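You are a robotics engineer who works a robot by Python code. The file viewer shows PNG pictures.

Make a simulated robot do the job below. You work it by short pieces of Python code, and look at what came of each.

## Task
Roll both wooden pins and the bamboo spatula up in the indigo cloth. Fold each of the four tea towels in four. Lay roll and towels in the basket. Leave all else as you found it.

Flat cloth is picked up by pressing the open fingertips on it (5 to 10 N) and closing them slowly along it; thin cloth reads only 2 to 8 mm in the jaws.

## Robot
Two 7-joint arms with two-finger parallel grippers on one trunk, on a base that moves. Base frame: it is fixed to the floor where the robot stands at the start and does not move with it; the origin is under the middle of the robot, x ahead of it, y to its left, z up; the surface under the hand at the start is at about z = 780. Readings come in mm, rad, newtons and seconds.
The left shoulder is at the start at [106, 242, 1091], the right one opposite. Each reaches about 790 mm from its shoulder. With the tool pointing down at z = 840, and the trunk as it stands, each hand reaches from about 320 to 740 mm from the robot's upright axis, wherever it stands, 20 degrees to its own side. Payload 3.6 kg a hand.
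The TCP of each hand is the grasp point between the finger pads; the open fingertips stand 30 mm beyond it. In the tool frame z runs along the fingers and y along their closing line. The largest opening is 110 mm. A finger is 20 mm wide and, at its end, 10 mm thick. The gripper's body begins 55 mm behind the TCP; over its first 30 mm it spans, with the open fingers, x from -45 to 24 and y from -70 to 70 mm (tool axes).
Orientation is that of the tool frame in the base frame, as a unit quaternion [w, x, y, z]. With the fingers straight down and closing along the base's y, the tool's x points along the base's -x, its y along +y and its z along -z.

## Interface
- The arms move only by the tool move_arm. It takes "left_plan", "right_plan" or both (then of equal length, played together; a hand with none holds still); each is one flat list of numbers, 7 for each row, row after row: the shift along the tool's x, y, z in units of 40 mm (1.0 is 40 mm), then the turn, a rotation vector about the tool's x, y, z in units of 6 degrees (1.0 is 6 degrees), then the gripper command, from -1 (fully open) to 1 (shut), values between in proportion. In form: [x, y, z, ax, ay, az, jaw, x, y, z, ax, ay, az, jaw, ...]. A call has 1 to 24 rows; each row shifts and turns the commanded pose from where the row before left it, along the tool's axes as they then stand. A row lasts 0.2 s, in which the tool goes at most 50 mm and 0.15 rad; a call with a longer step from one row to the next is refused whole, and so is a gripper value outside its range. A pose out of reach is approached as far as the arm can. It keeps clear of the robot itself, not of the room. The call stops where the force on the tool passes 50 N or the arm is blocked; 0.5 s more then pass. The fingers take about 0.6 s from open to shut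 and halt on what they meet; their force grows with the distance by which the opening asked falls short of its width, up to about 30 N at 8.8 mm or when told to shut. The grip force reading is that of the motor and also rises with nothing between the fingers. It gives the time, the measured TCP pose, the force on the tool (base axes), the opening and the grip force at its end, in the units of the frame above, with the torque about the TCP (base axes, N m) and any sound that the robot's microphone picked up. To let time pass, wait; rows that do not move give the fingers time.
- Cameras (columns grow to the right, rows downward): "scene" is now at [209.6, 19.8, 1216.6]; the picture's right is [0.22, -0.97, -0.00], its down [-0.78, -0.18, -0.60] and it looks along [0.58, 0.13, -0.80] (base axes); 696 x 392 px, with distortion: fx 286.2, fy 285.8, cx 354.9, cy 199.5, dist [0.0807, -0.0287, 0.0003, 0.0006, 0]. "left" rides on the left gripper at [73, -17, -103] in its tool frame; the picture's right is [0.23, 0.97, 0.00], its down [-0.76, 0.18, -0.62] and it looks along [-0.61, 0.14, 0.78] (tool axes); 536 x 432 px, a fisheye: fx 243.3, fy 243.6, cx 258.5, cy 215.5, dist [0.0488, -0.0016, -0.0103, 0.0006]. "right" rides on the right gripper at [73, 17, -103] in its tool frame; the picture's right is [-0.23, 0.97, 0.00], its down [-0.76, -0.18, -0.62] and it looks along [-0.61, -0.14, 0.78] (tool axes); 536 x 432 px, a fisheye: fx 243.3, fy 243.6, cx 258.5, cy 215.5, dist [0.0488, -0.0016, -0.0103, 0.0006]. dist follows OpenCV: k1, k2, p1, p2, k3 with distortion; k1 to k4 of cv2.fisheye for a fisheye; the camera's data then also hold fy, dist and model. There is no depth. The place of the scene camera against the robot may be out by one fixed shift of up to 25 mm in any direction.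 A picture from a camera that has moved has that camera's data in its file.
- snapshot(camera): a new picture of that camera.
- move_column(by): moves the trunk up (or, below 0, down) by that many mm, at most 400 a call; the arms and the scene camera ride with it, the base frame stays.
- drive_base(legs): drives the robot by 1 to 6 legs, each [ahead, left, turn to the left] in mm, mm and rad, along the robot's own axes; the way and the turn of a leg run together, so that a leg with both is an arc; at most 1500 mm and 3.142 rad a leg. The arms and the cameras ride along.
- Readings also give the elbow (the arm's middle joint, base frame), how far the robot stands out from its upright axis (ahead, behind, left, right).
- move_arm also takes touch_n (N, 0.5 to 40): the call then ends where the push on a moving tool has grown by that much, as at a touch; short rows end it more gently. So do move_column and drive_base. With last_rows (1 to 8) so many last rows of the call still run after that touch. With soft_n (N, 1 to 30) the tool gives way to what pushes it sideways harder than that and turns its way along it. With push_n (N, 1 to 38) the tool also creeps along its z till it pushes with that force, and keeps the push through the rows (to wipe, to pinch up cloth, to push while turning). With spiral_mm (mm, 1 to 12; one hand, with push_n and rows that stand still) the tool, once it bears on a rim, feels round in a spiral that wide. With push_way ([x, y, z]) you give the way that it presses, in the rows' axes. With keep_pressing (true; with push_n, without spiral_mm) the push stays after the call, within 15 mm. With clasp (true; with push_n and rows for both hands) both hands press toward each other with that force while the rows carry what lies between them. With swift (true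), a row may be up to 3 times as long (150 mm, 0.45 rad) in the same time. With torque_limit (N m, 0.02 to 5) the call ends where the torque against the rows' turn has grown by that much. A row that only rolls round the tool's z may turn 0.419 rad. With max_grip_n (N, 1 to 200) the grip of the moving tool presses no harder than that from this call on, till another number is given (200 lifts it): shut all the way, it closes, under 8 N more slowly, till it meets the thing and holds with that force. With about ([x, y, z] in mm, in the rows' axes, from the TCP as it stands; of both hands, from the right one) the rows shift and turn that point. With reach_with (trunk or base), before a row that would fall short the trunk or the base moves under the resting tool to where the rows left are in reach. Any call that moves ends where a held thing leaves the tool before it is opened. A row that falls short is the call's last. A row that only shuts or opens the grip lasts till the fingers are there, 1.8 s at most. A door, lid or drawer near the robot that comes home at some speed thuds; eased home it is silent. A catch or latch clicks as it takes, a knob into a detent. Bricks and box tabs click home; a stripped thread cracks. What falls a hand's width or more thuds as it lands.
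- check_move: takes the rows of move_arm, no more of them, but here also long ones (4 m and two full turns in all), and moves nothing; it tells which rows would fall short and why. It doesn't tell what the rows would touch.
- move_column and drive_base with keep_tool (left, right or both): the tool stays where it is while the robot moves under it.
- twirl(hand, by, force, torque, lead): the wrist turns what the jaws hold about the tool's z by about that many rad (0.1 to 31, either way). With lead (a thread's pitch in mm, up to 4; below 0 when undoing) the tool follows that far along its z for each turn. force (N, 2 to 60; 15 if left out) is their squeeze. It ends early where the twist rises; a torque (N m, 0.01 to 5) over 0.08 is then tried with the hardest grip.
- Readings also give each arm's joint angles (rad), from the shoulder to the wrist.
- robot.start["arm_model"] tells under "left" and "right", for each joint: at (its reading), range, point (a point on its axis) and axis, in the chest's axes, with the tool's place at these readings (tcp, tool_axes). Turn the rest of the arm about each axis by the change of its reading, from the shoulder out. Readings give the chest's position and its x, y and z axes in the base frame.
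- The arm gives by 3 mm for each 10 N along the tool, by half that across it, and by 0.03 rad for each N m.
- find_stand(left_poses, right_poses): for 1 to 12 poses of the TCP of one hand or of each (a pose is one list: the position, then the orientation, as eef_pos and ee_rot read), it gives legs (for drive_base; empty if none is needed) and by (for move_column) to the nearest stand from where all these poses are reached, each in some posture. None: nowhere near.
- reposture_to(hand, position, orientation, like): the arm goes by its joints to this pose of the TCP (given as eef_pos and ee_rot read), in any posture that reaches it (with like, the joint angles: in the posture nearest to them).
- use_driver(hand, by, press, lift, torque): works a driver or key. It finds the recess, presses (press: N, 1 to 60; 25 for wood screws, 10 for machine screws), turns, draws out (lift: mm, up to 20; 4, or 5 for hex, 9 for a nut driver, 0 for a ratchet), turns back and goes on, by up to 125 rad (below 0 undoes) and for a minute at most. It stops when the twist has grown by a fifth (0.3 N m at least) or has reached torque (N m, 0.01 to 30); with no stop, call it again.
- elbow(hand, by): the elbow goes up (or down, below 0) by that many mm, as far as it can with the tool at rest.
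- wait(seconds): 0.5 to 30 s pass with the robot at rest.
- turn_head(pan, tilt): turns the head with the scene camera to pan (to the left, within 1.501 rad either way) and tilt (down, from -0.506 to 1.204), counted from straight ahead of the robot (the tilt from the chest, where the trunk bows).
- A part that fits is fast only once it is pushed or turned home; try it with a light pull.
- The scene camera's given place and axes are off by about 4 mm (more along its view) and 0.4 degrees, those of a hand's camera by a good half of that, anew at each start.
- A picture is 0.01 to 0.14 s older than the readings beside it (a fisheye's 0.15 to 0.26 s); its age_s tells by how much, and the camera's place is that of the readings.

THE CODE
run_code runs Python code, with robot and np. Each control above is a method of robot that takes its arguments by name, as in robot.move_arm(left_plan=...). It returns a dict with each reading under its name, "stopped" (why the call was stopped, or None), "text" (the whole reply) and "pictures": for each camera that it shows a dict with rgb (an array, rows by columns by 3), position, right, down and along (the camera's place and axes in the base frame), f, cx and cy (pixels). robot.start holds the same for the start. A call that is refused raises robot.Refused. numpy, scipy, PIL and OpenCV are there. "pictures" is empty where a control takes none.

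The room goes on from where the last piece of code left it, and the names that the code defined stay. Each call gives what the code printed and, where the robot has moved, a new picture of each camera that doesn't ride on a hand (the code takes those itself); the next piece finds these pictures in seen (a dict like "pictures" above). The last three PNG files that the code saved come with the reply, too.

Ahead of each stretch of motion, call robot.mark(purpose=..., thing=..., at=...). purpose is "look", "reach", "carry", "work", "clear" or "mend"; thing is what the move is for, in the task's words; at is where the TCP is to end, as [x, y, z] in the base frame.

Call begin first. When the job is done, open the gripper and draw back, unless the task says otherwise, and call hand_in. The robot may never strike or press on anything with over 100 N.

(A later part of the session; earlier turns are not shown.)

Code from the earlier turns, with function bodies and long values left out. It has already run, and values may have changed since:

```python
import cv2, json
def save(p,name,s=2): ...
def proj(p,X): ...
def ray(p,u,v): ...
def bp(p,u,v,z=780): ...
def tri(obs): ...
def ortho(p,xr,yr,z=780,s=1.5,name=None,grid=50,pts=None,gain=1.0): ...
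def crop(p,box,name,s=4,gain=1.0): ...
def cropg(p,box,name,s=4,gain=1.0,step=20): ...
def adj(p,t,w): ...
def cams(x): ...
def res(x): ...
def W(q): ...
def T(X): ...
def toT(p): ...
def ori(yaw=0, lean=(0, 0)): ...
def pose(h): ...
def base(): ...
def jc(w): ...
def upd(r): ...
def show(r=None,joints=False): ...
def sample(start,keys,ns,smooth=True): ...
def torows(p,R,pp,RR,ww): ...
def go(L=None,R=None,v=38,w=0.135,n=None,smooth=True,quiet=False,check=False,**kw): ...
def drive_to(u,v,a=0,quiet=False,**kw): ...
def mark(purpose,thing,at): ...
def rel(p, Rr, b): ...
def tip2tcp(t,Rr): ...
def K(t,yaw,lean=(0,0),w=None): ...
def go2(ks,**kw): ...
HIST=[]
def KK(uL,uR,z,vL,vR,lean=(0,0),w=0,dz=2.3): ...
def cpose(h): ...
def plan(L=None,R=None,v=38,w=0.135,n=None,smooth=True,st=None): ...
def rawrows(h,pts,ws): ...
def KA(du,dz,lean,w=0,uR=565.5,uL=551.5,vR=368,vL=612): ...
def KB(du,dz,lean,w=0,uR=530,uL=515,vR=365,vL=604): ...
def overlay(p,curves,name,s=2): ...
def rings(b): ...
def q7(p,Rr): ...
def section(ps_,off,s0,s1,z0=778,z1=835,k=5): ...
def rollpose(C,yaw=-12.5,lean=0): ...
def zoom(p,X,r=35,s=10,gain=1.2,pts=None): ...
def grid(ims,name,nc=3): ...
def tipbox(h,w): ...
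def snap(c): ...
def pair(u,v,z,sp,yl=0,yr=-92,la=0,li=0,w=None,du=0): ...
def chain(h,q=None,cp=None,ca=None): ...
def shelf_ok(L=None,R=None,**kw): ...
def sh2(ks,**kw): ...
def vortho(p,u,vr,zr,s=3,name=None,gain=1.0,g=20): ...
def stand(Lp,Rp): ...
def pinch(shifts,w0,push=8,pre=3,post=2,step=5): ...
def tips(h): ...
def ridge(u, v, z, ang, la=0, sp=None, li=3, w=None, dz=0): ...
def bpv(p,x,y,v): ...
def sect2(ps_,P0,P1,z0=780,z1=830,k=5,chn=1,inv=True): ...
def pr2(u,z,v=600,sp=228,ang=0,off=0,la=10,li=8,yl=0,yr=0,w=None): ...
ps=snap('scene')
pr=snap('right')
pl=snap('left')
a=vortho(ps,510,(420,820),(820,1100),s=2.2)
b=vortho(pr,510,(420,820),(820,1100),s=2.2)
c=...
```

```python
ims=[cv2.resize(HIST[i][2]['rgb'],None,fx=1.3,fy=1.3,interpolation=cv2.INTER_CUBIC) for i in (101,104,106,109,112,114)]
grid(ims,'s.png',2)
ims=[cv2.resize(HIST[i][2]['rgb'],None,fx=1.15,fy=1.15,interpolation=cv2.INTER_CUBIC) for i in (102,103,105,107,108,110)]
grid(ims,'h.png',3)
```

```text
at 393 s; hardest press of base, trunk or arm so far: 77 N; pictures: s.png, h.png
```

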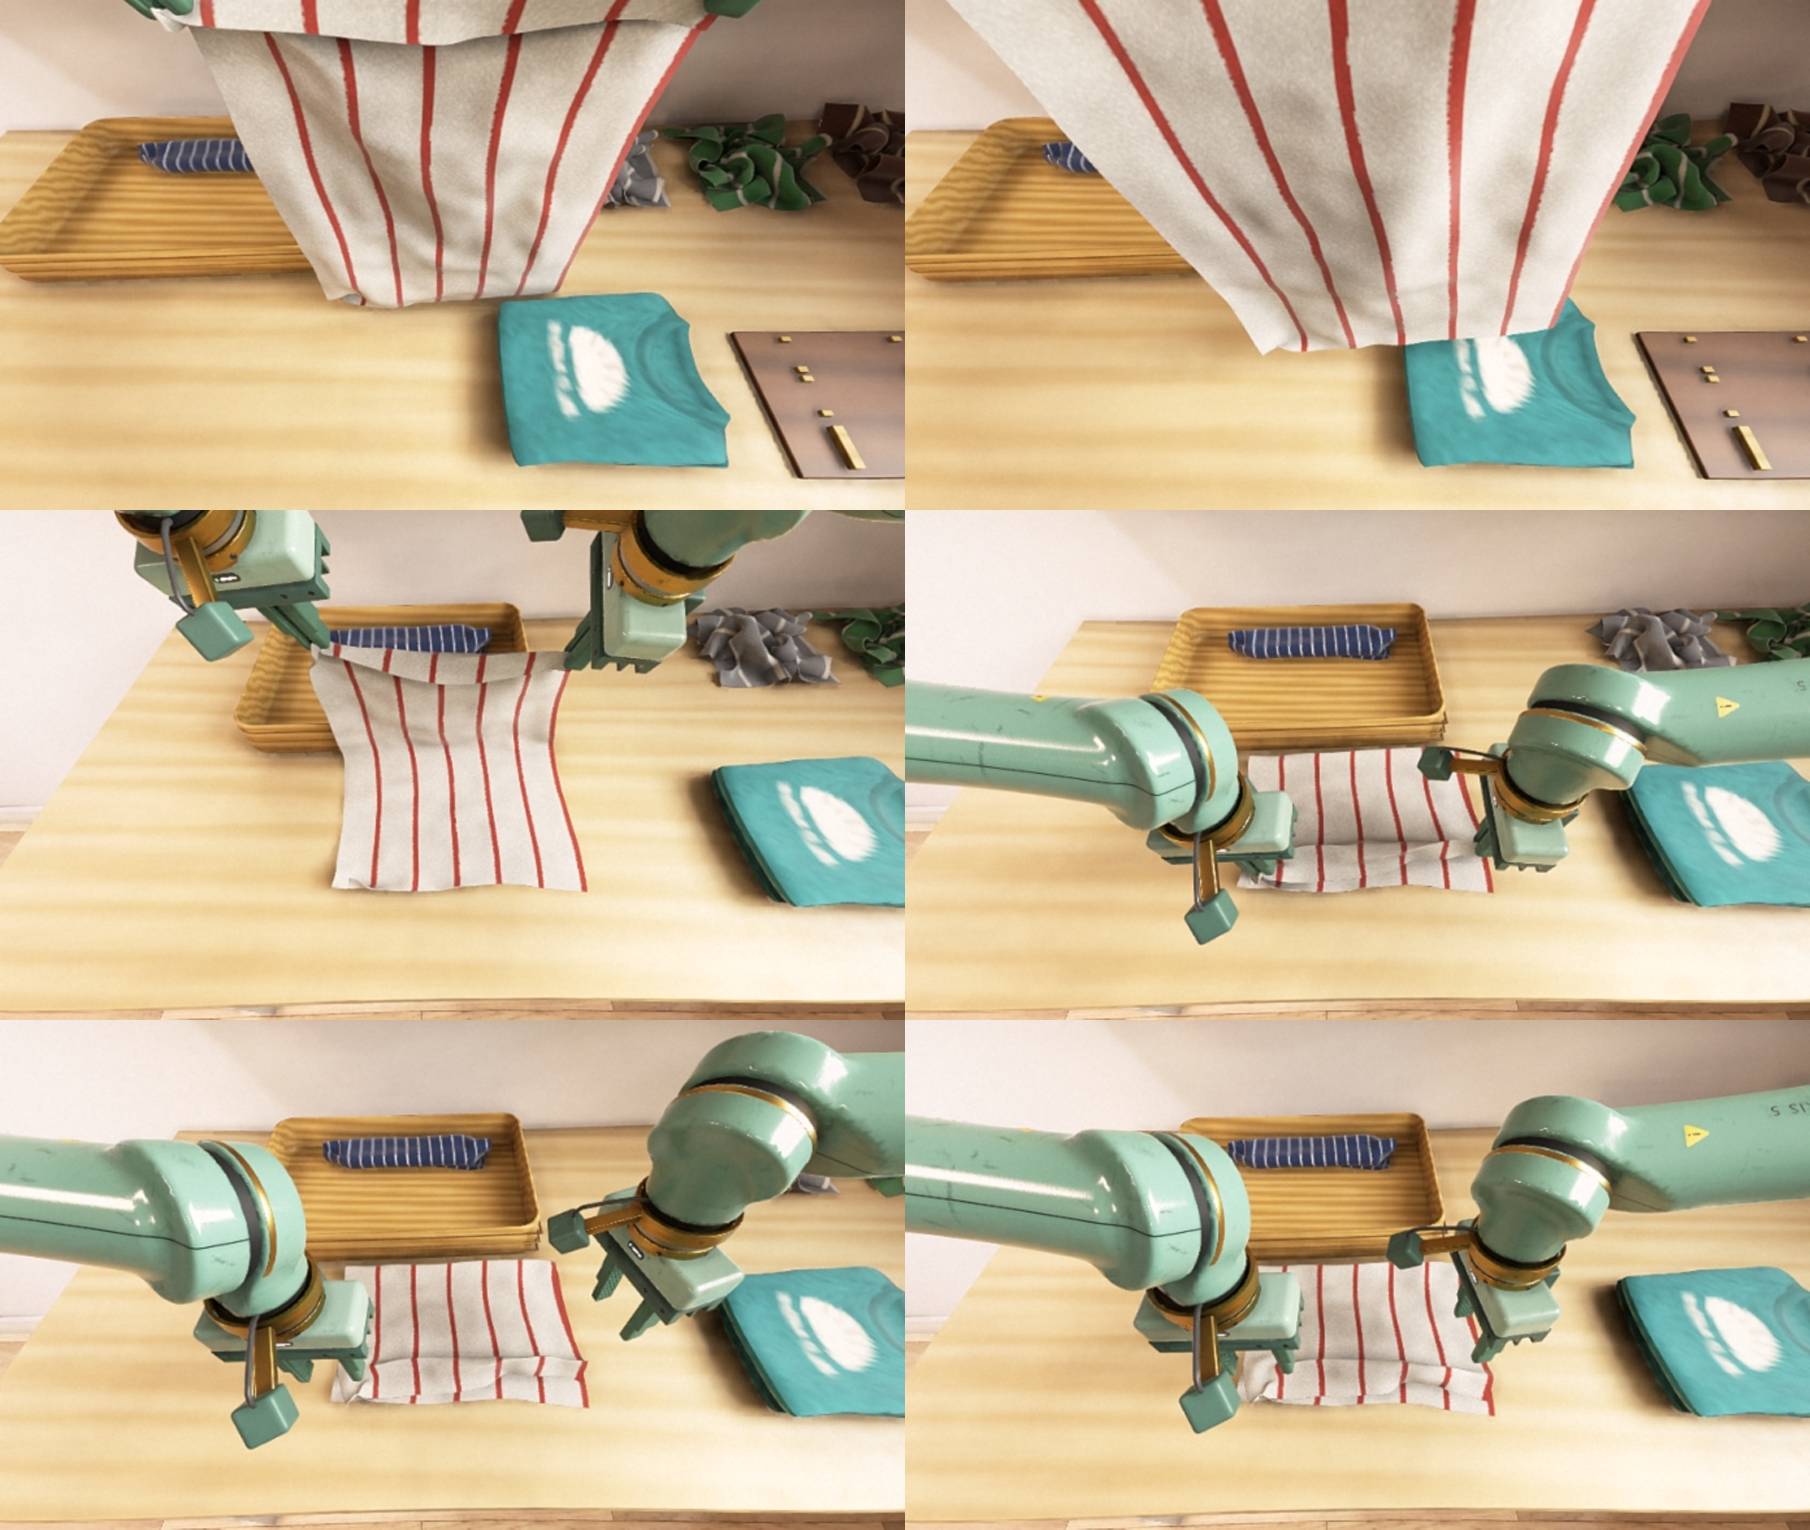

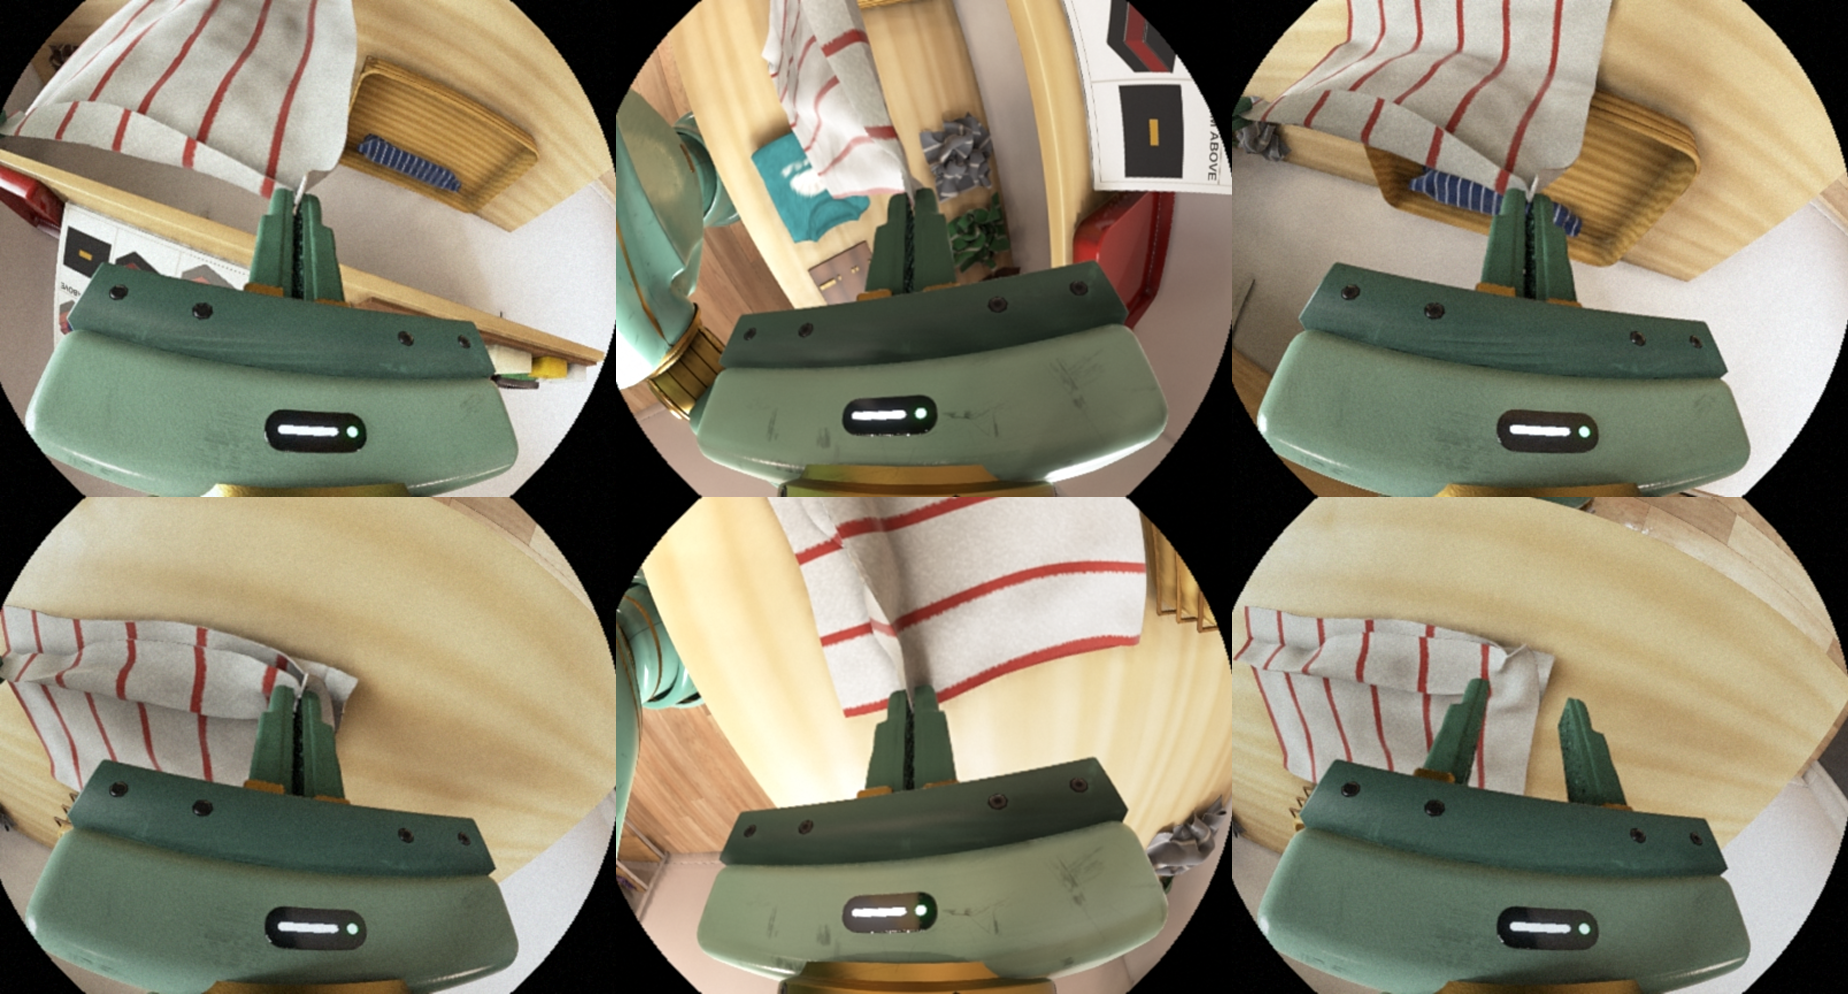

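```python
for px in [(150,753/2),(300,748/2),(500,745/2),(650,749/2)]: print(np.round(bp(ps,*px,z=780)))
def relks(ks,b): return [tuple((*rel(k[0],k[1],b),k[2]) for k in kk) for kk in ks]
b=(-45,600,0)
def P(u,z,la,v=611,sp=230,**kw): return pr2(u,z,v,sp,la=la,yr=kw.pop('yr',-10),w=kw.pop('w',0),**kw)
ks=[P(322,1190,32),P(318,1110,30),P(370,1085,30),P(470,1085,30),P(570,1085,30),P(600,1035,27),P(610,985,24)]
go2(relks(ks,b),check=True)
```

```text
[372. 848. 780.]
[371. 662. 780.]
[375. 410. 780.]
[377. 227. 780.]
17 rows: every row is in reach
at 393 s; hardest press of base, trunk or arm so far: 77 N; pictures: scene
```

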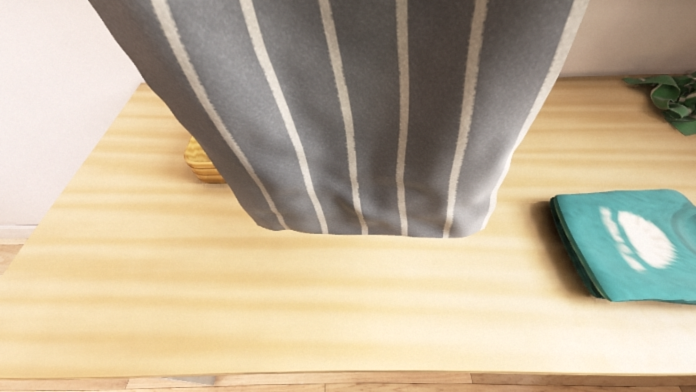

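```python
mark('work','grey tea towel',(600,611,1010))
r=drive_to(-45,600,0,quiet=True); print(base())
ks=[P(322,1190,32),P(318,1115,30),P(370,1088,30),P(470,1085,30),P(570,1085,30),P(600,1035,27),P(610,985,24)]
print(sh2(ks)); r=go2(ks,v=32)
ps=snap('scene'); pr=snap('right'); pl=snap('left')
save(ps,'s.png',2)
grid([cv2.resize(pl['rgb'],None,fx=1.6,fy=1.6,interpolation=cv2.INTER_CUBIC),cv2.resize(pr['rgb'],None,fx=1.6,fy=1.6,interpolation=cv2.INTER_CUBIC)],'h.png',2)
o=ortho(ps,(350,700),(400,820),z=782,s=3,name='o.png',gain=1.0)
```

```text
[-46.8 595.4   0. ]
132
  | left joints allow a turn about the tool's z of: [4.712, -1.571]
  | right joints allow a turn about the tool's z of: [5.76, -0.698]
  | hardest press of base, trunk or arm so far: 77 N
  | stops so far: 2, the hardest at 63 N
left p [ 597.9  730.1 1012.2] z [0.41, -0.14, -0.9] yaw -2 F [-0.2  0.4 -0.2] w 2.2 g 5.1 
right p [ 596.8  491.8 1011.6] z [0.41, 0.13, -0.9] yaw -8 F [2.5 1.1 1. ] w 1.8 g 29.9 
t 399.7 base -47 595 0.008
at 400 s; hardest press of base, trunk or arm so far: 77 N; pictures: scene, s.png, h.png, o.png
```

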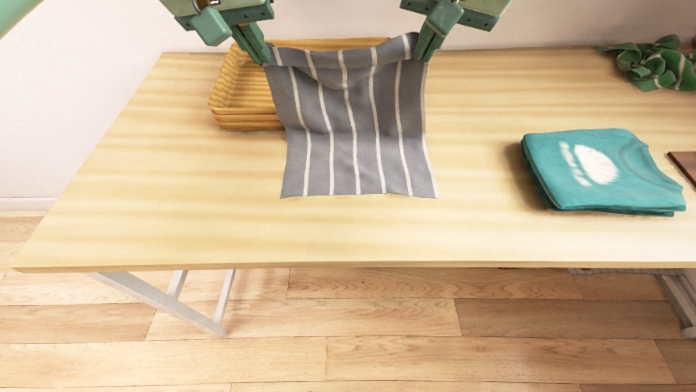

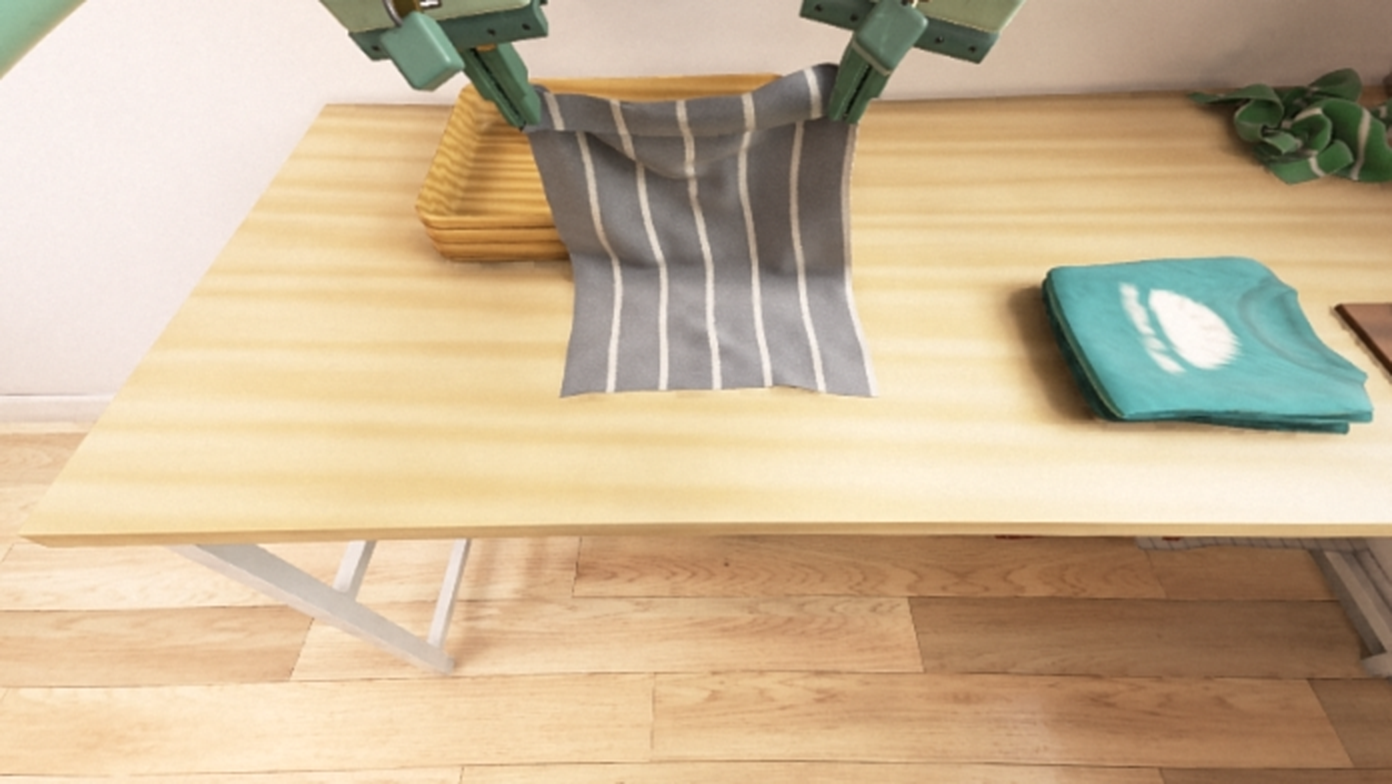

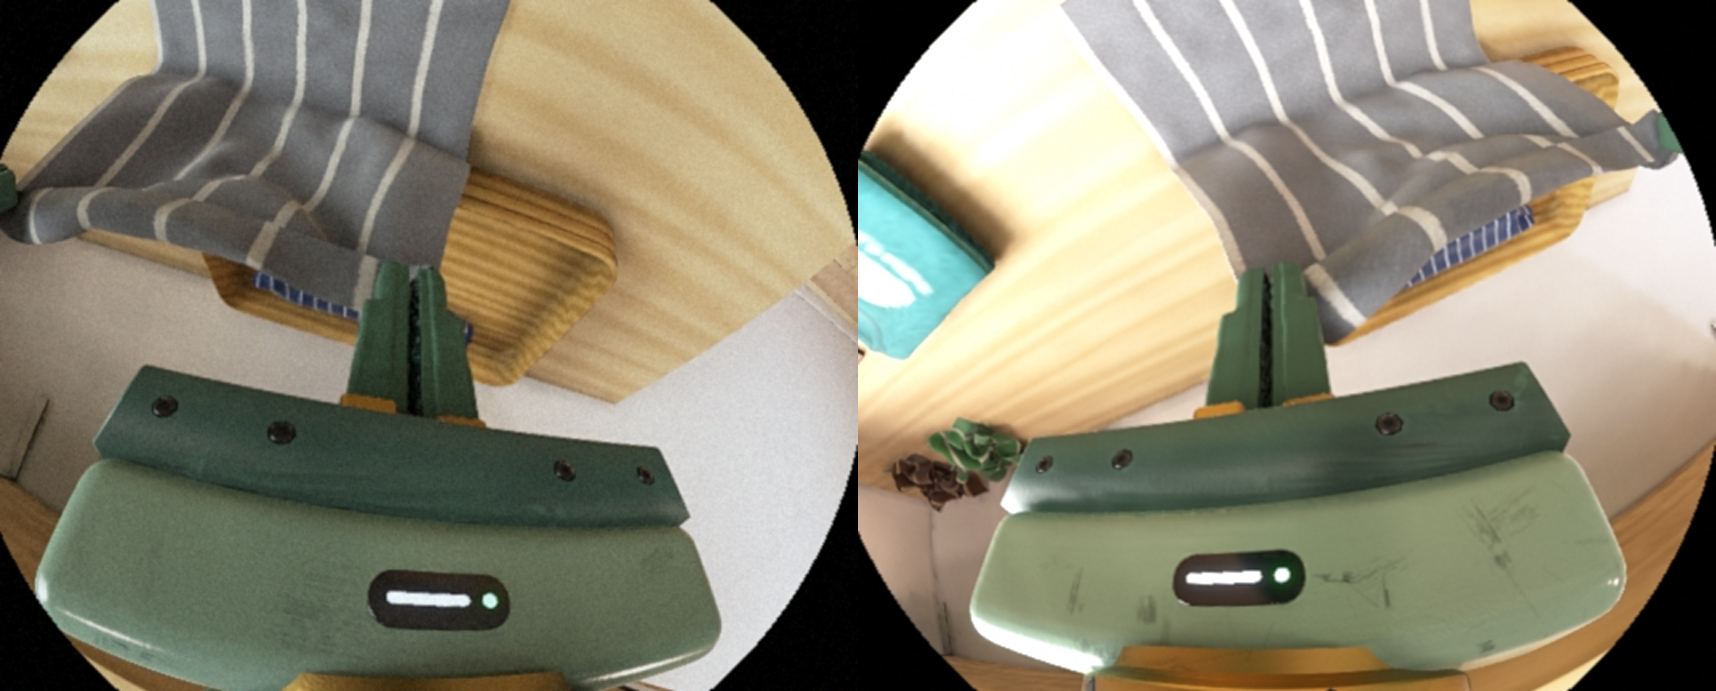

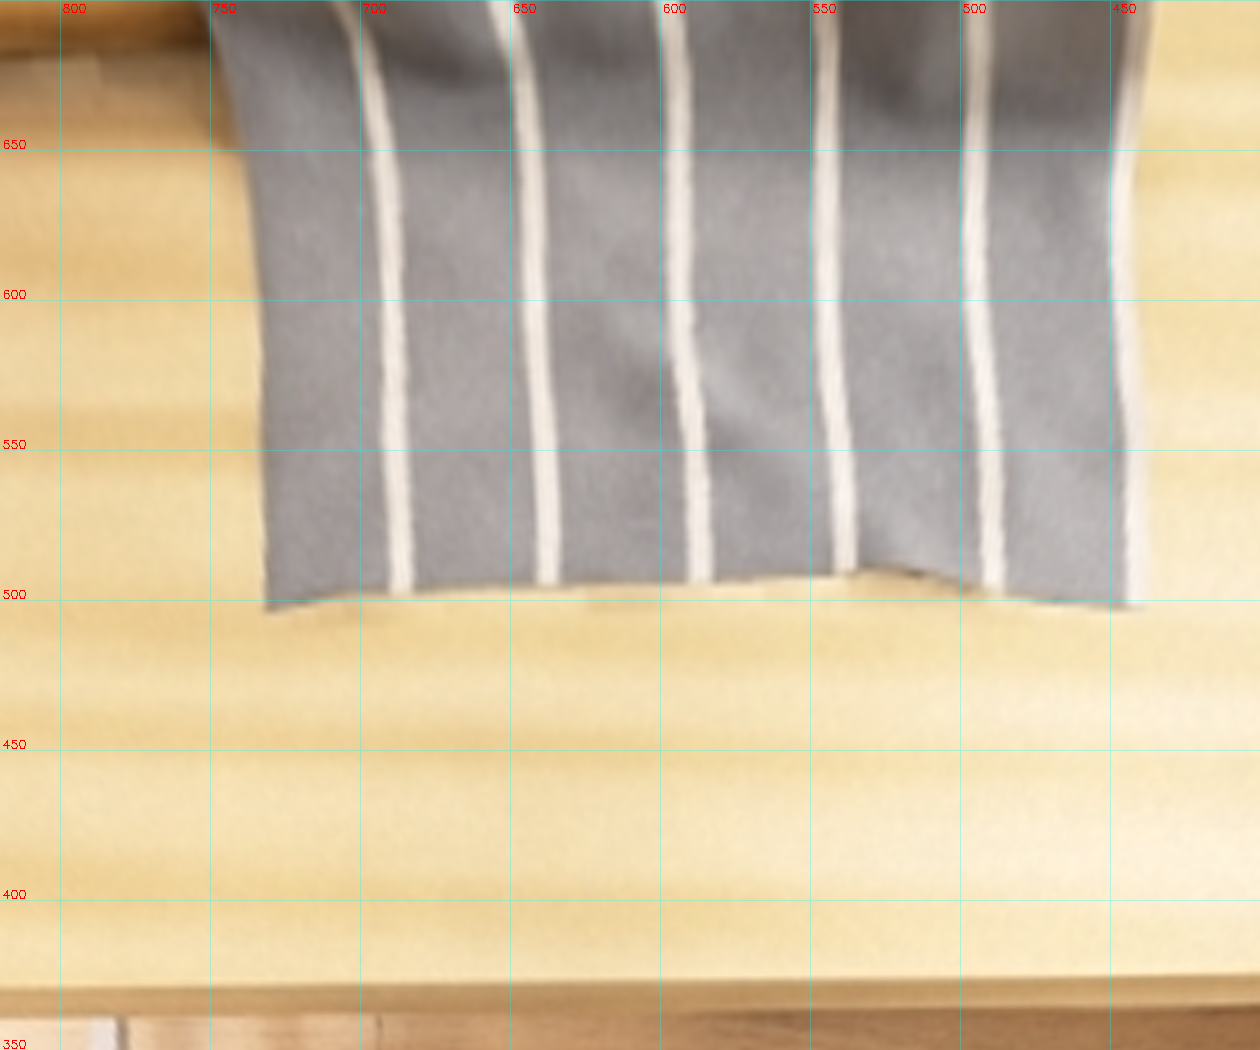

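```python
mark('work','grey tea towel',(511,584,820))
ks=[P(602,945,20,v=605),P(573,891,14,v=595),P(541,843,8,v=587,yr=-6,li=6),P(519,808,3,v=584,yr=-3,li=4),P(511,792,2,v=584,yr=-2,li=3)]
r=go2(ks,v=26)
ps=snap('scene'); pr=snap('right'); pl=snap('left')
save(ps,'s.png',2)
a=ortho(pl,(460,620),(560,780),z=783,s=4,gain=1.2,grid=25); b=ortho(pr,(460,620),(400,620),z=783,s=4,gain=1.2,grid=25)
grid([a,b],'o.png',2)
o=ortho(ps,(450,750),(400,820),z=784,s=3,name='o2.png',gain=1.0)
```

```text
| left joints allow a turn about the tool's z of: [4.887, -1.396]
  | right joints allow a turn about the tool's z of: [5.934, -0.524]
  | hardest press of base, trunk or arm so far: 77 N
  | stops so far: 2, the hardest at 63 N
left p [507.9 701.  825.6] z [0.03, -0.05, -1.0] yaw -0 F [-0.1 -0.1  6.2] w 2.2 g 4.9 
right p [509.1 467.3 823. ] z [0.03, 0.06, -1.0] yaw -2 F [4.  1.3 1.1] w 1.8 g 30.1 
t 402.7 base -47 595 0.008
at 403 s; hardest press of base, trunk or arm so far: 77 N; pictures: scene, s.png, o.png, o2.png
```

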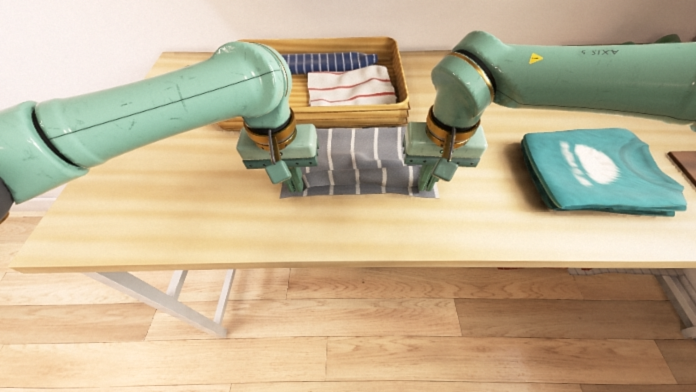

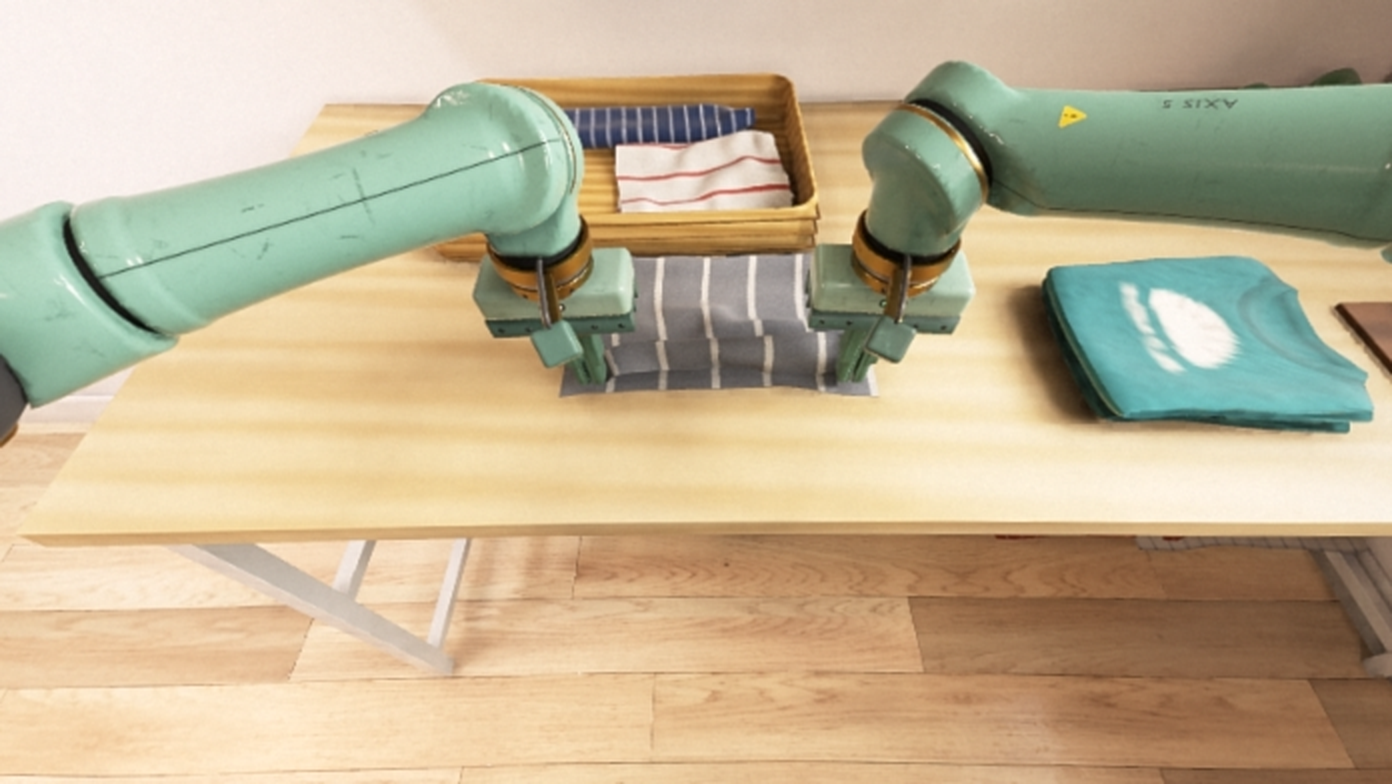

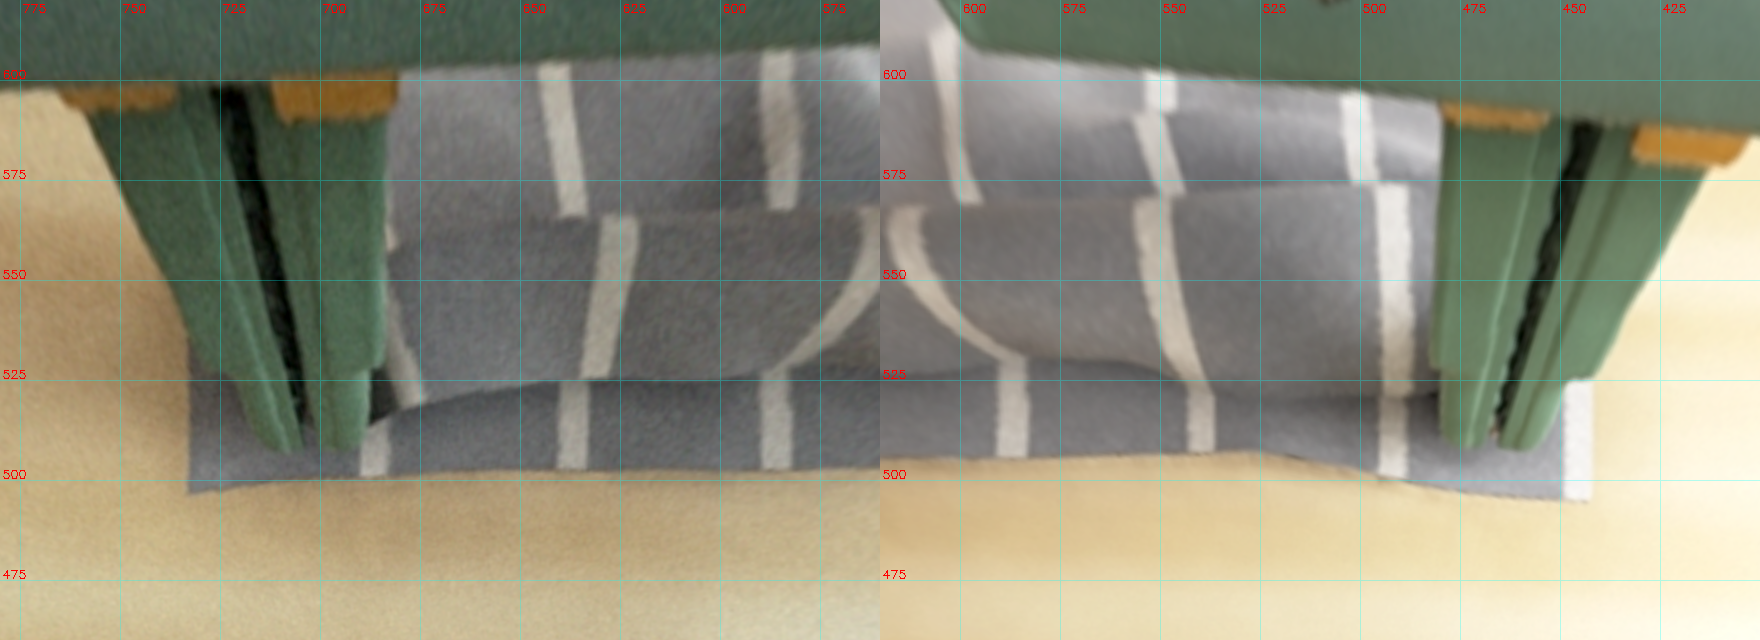

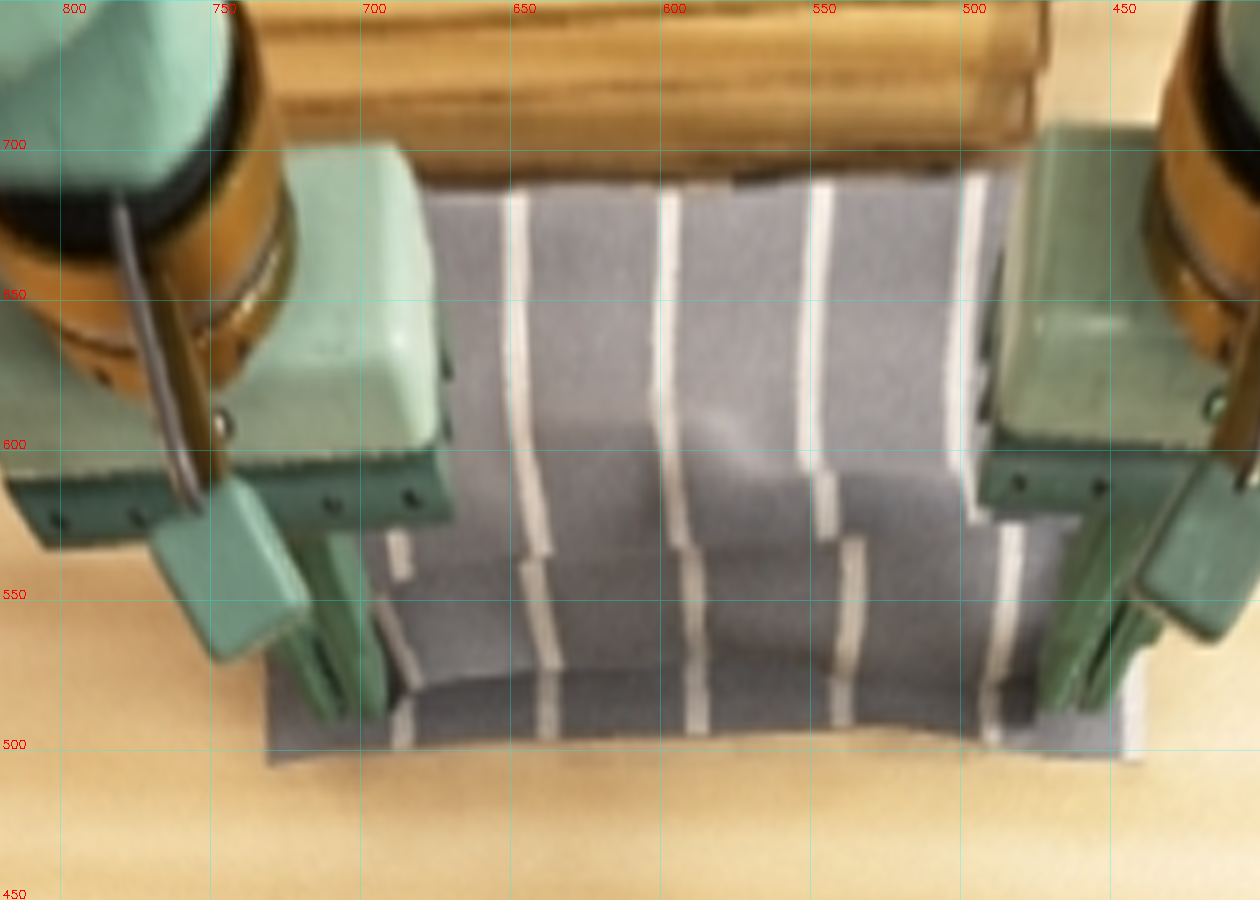

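```python
grid([cv2.resize(pl['rgb'],None,fx=1.6,fy=1.6,interpolation=cv2.INTER_CUBIC),cv2.resize(pr['rgb'],None,fx=1.6,fy=1.6,interpolation=cv2.INTER_CUBIC)],'h.png',2)
a=zoom(pl,(515,700,790),r=50,s=9,gain=1.5); b=zoom(pr,(520,690,795),r=50,s=9,gain=1.3)
grid([a,b],'z.png',2)
```

```text
at 403 s; hardest press of base, trunk or arm so far: 77 N; pictures: h.png, z.png
```

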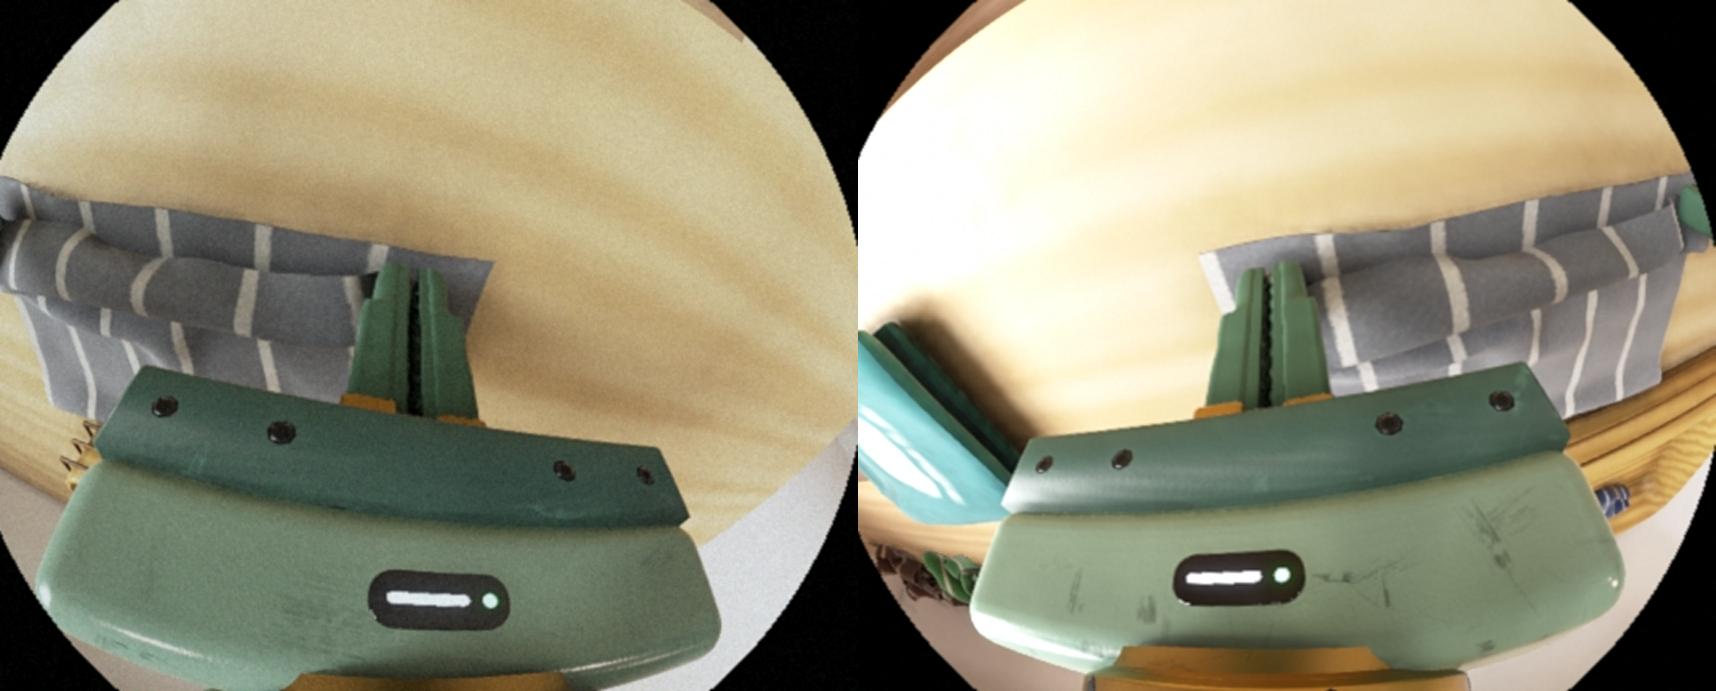

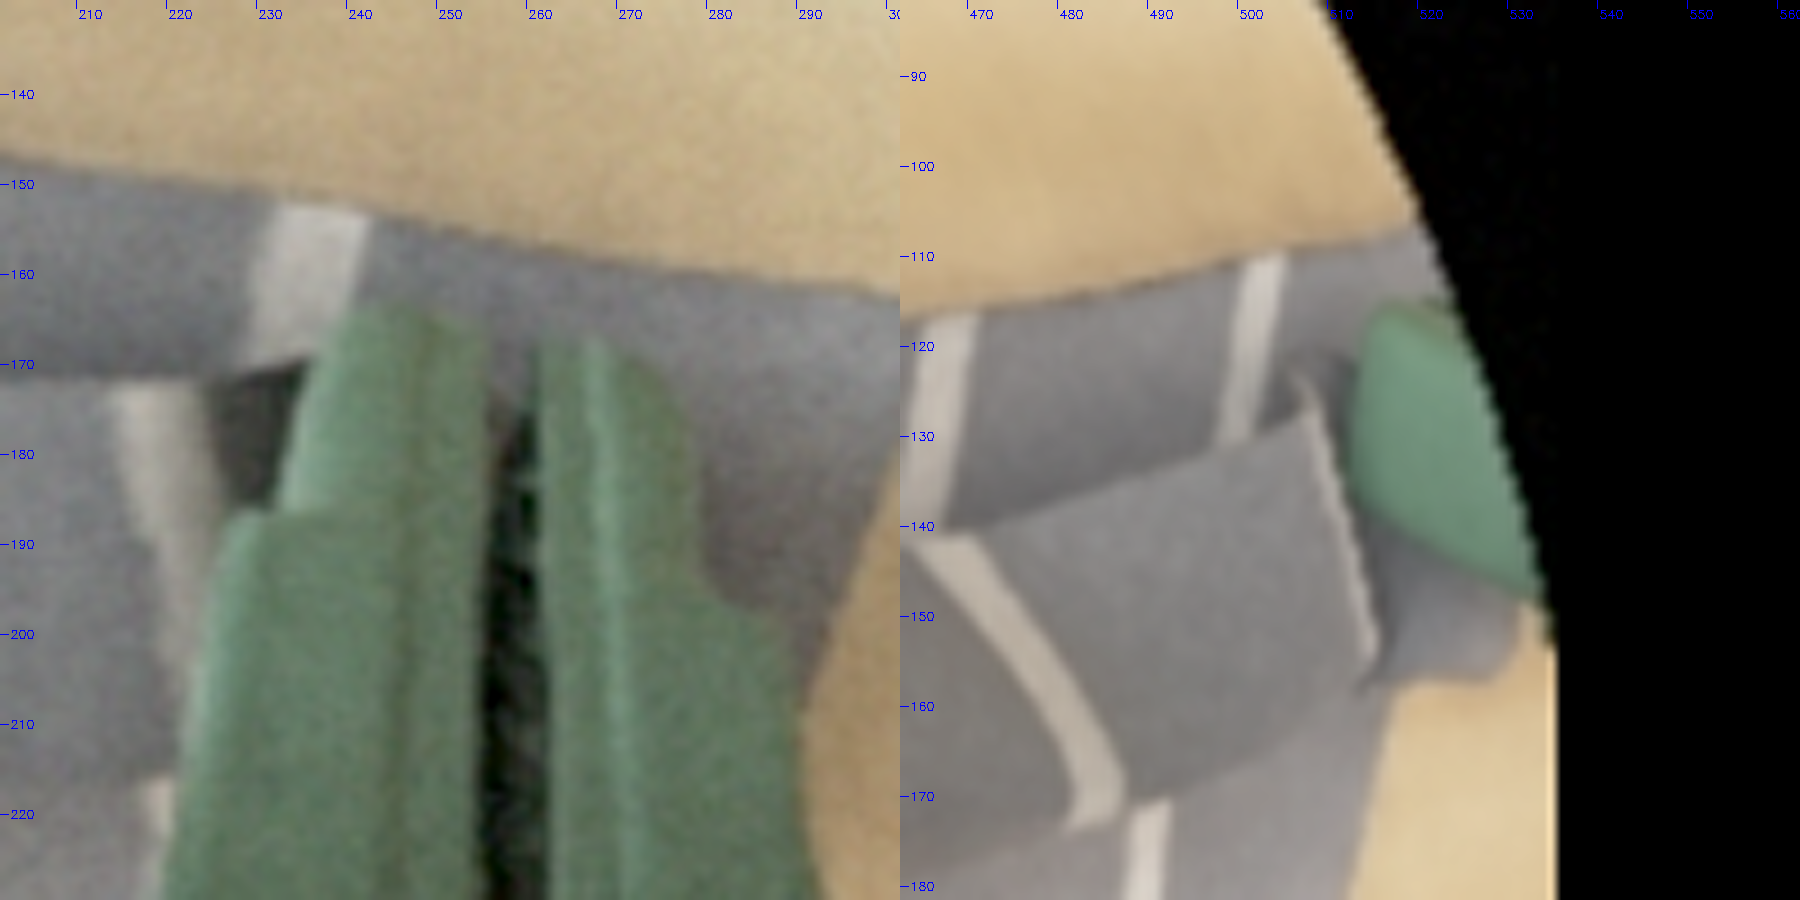

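```python
mark('mend','grey tea towel',(436,584,818))
sh=[[0,0,0]]*3+[[-4,0,0],[-16,0,0],[-34,0,0],[-52,0,0],[-66,0,0],[-72,0,0]]
shR=[[0,0,-3],[0,0,-6],[0,0,-7]]+[[a,b,-7] for a,b,c in sh[3:]]
r=upd(robot.move_arm(left_plan=rawrows('left',sh,[0]*9),right_plan=rawrows('right',shR,[0]*9),push_n=4)); show(r)
ps=snap('scene'); pr=snap('right'); pl=snap('left')
a=ortho(pl,(390,550),(560,780),z=783,s=4,gain=1.2,grid=25); b=ortho(pr,(390,550),(400,620),z=783,s=4,gain=1.2,grid=25)
grid([a,b],'o.png',2)
o=ortho(ps,(380,720),(400,820),z=784,s=3,name='o2.png',gain=1.0)
```

```text
| left joints allow a turn about the tool's z of: [5.236, -1.222]
  | right joints allow a turn about the tool's z of: [5.76, -0.873]
  | hardest press of base, trunk or arm so far: 77 N
  | stops so far: 2, the hardest at 63 N
left p [436.2 702.2 818.9] z [0.03, -0.05, -1.0] yaw -0 F [ 0.   0.1 -0.3] w 2.2 g 4.6 
right p [438.5 467.8 812.2] z [0.03, 0.06, -1.0] yaw -2 F [3.9 1.4 2.7] w 1.8 g 30.5 
t 405.1 base -47 595 0.008
at 405 s; hardest press of base, trunk or arm so far: 77 N; pictures: scene, o.png, o2.png
```

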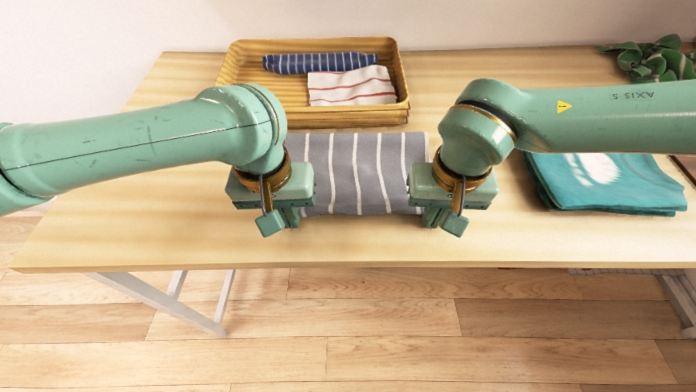

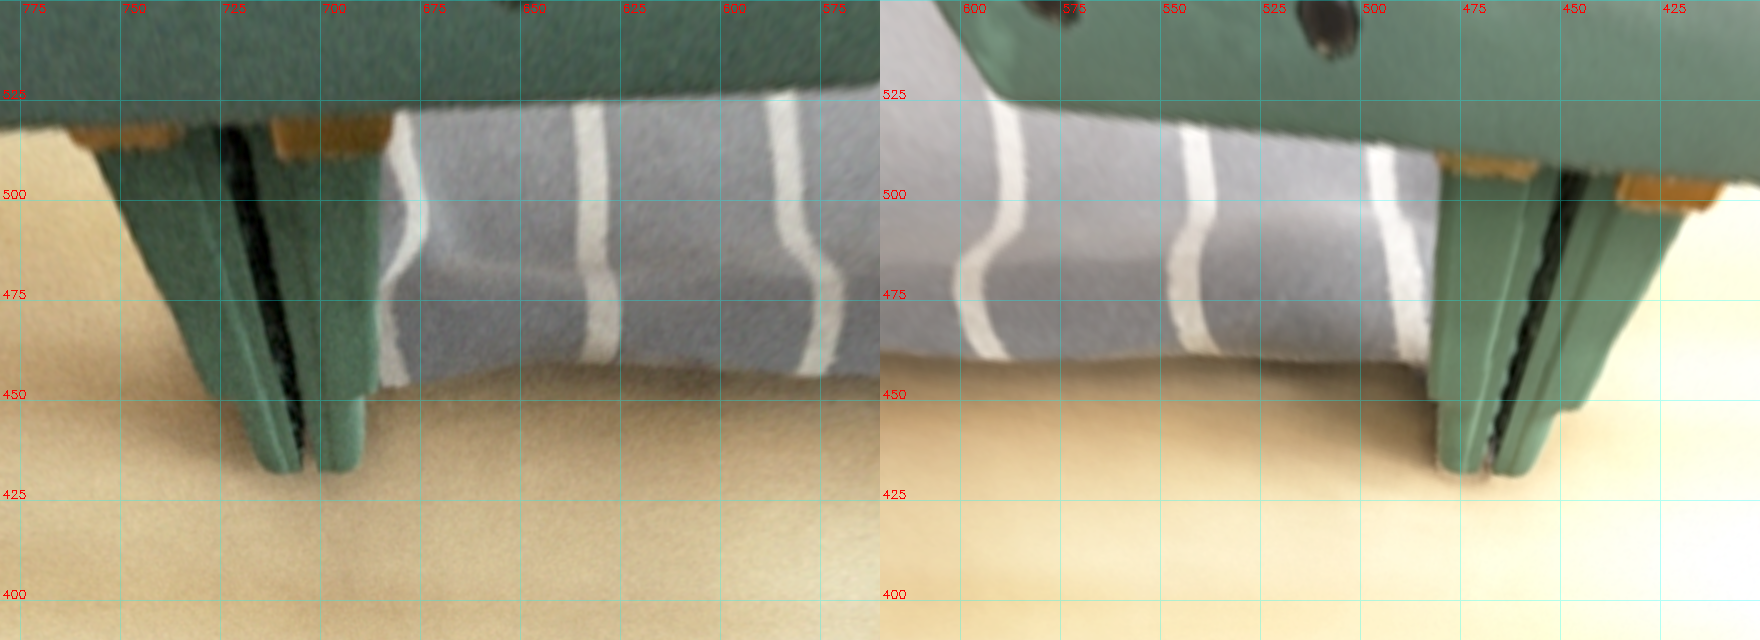

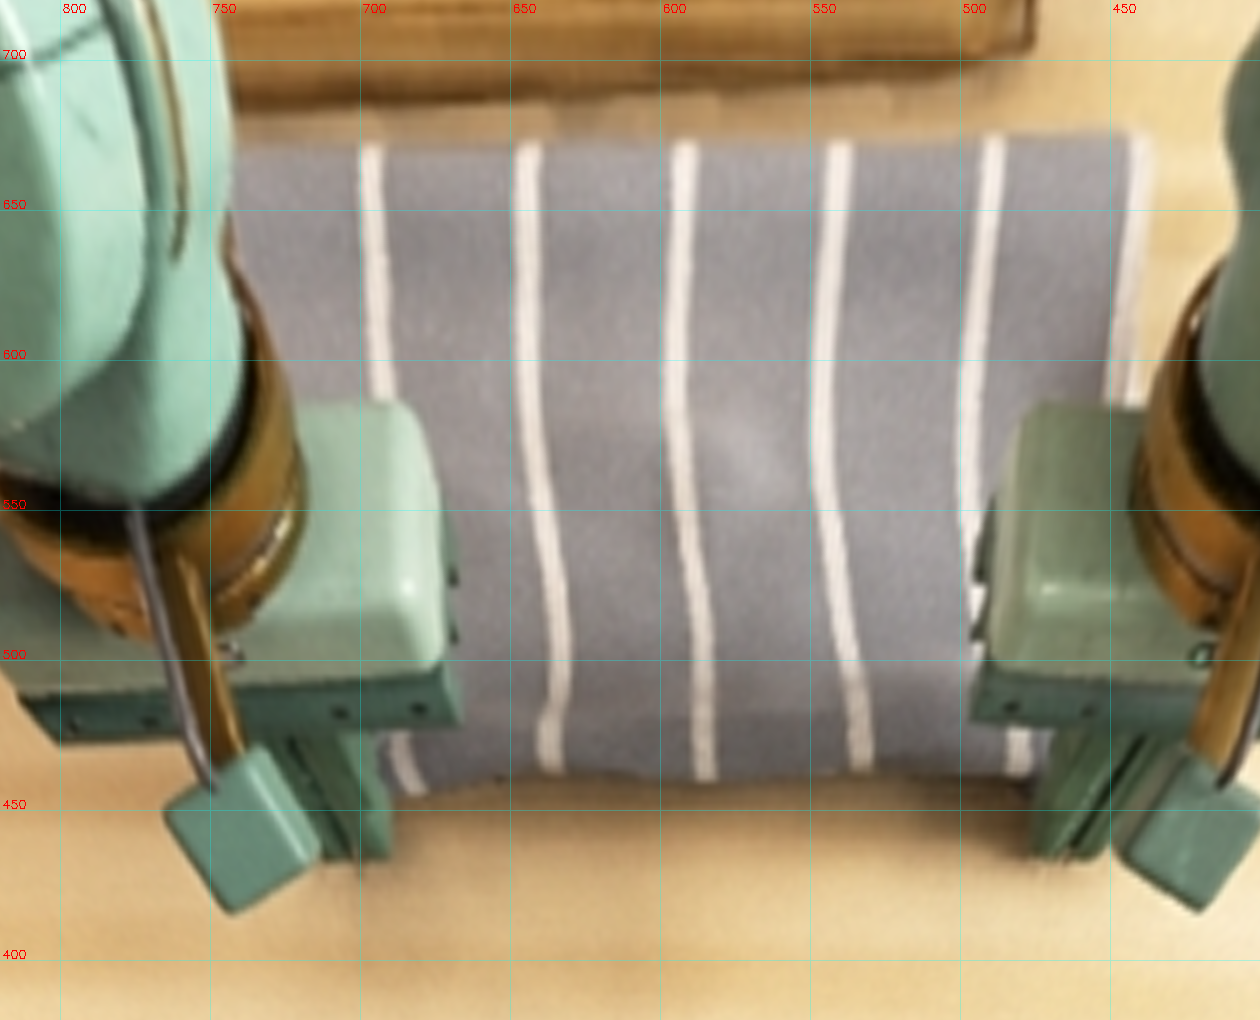

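```python
mark('mend','grey tea towel',(620,590,1000))
ks=[P(440,850,8,v=586,yr=-4,li=5),P(438,960,18,v=590),P(430,1080,27,v=596),P(422,1165,30,v=600),P(424,1192,30,v=600),P(442,1168,30,v=600),P(524,1082,28,v=600),P(606,1000,22,v=600),P(630,970,19,v=600)]
print(sh2(ks)); go2(ks,check=True)
r=go2(ks,v=38)
ps=snap('scene'); pr=snap('right'); pl=snap('left')
o=ortho(ps,(350,700),(400,820),z=782,s=3,name='o.png',gain=1.0)
```

```text
96
24 rows: every row is in reach
  | left joints allow a turn about the tool's z of: [4.538, -1.571]
  | right joints allow a turn about the tool's z of: [5.934, -0.524]
  | hardest press of base, trunk or arm so far: 77 N
  | stops so far: 2, the hardest at 63 N
left p [621.2 717.6 997.6] z [0.32, -0.13, -0.94] yaw -2 F [-0.4  0.  -0.3] w 2.0 g 4.6 
right p [619.9 482.7 997. ] z [0.33, 0.13, -0.94] yaw -8 F [3.  0.8 1.4] w 1.8 g 30.0 
t 410.4 base -47 595 0.008
at 411 s; hardest press of base, trunk or arm so far: 77 N; pictures: scene, o.png
```

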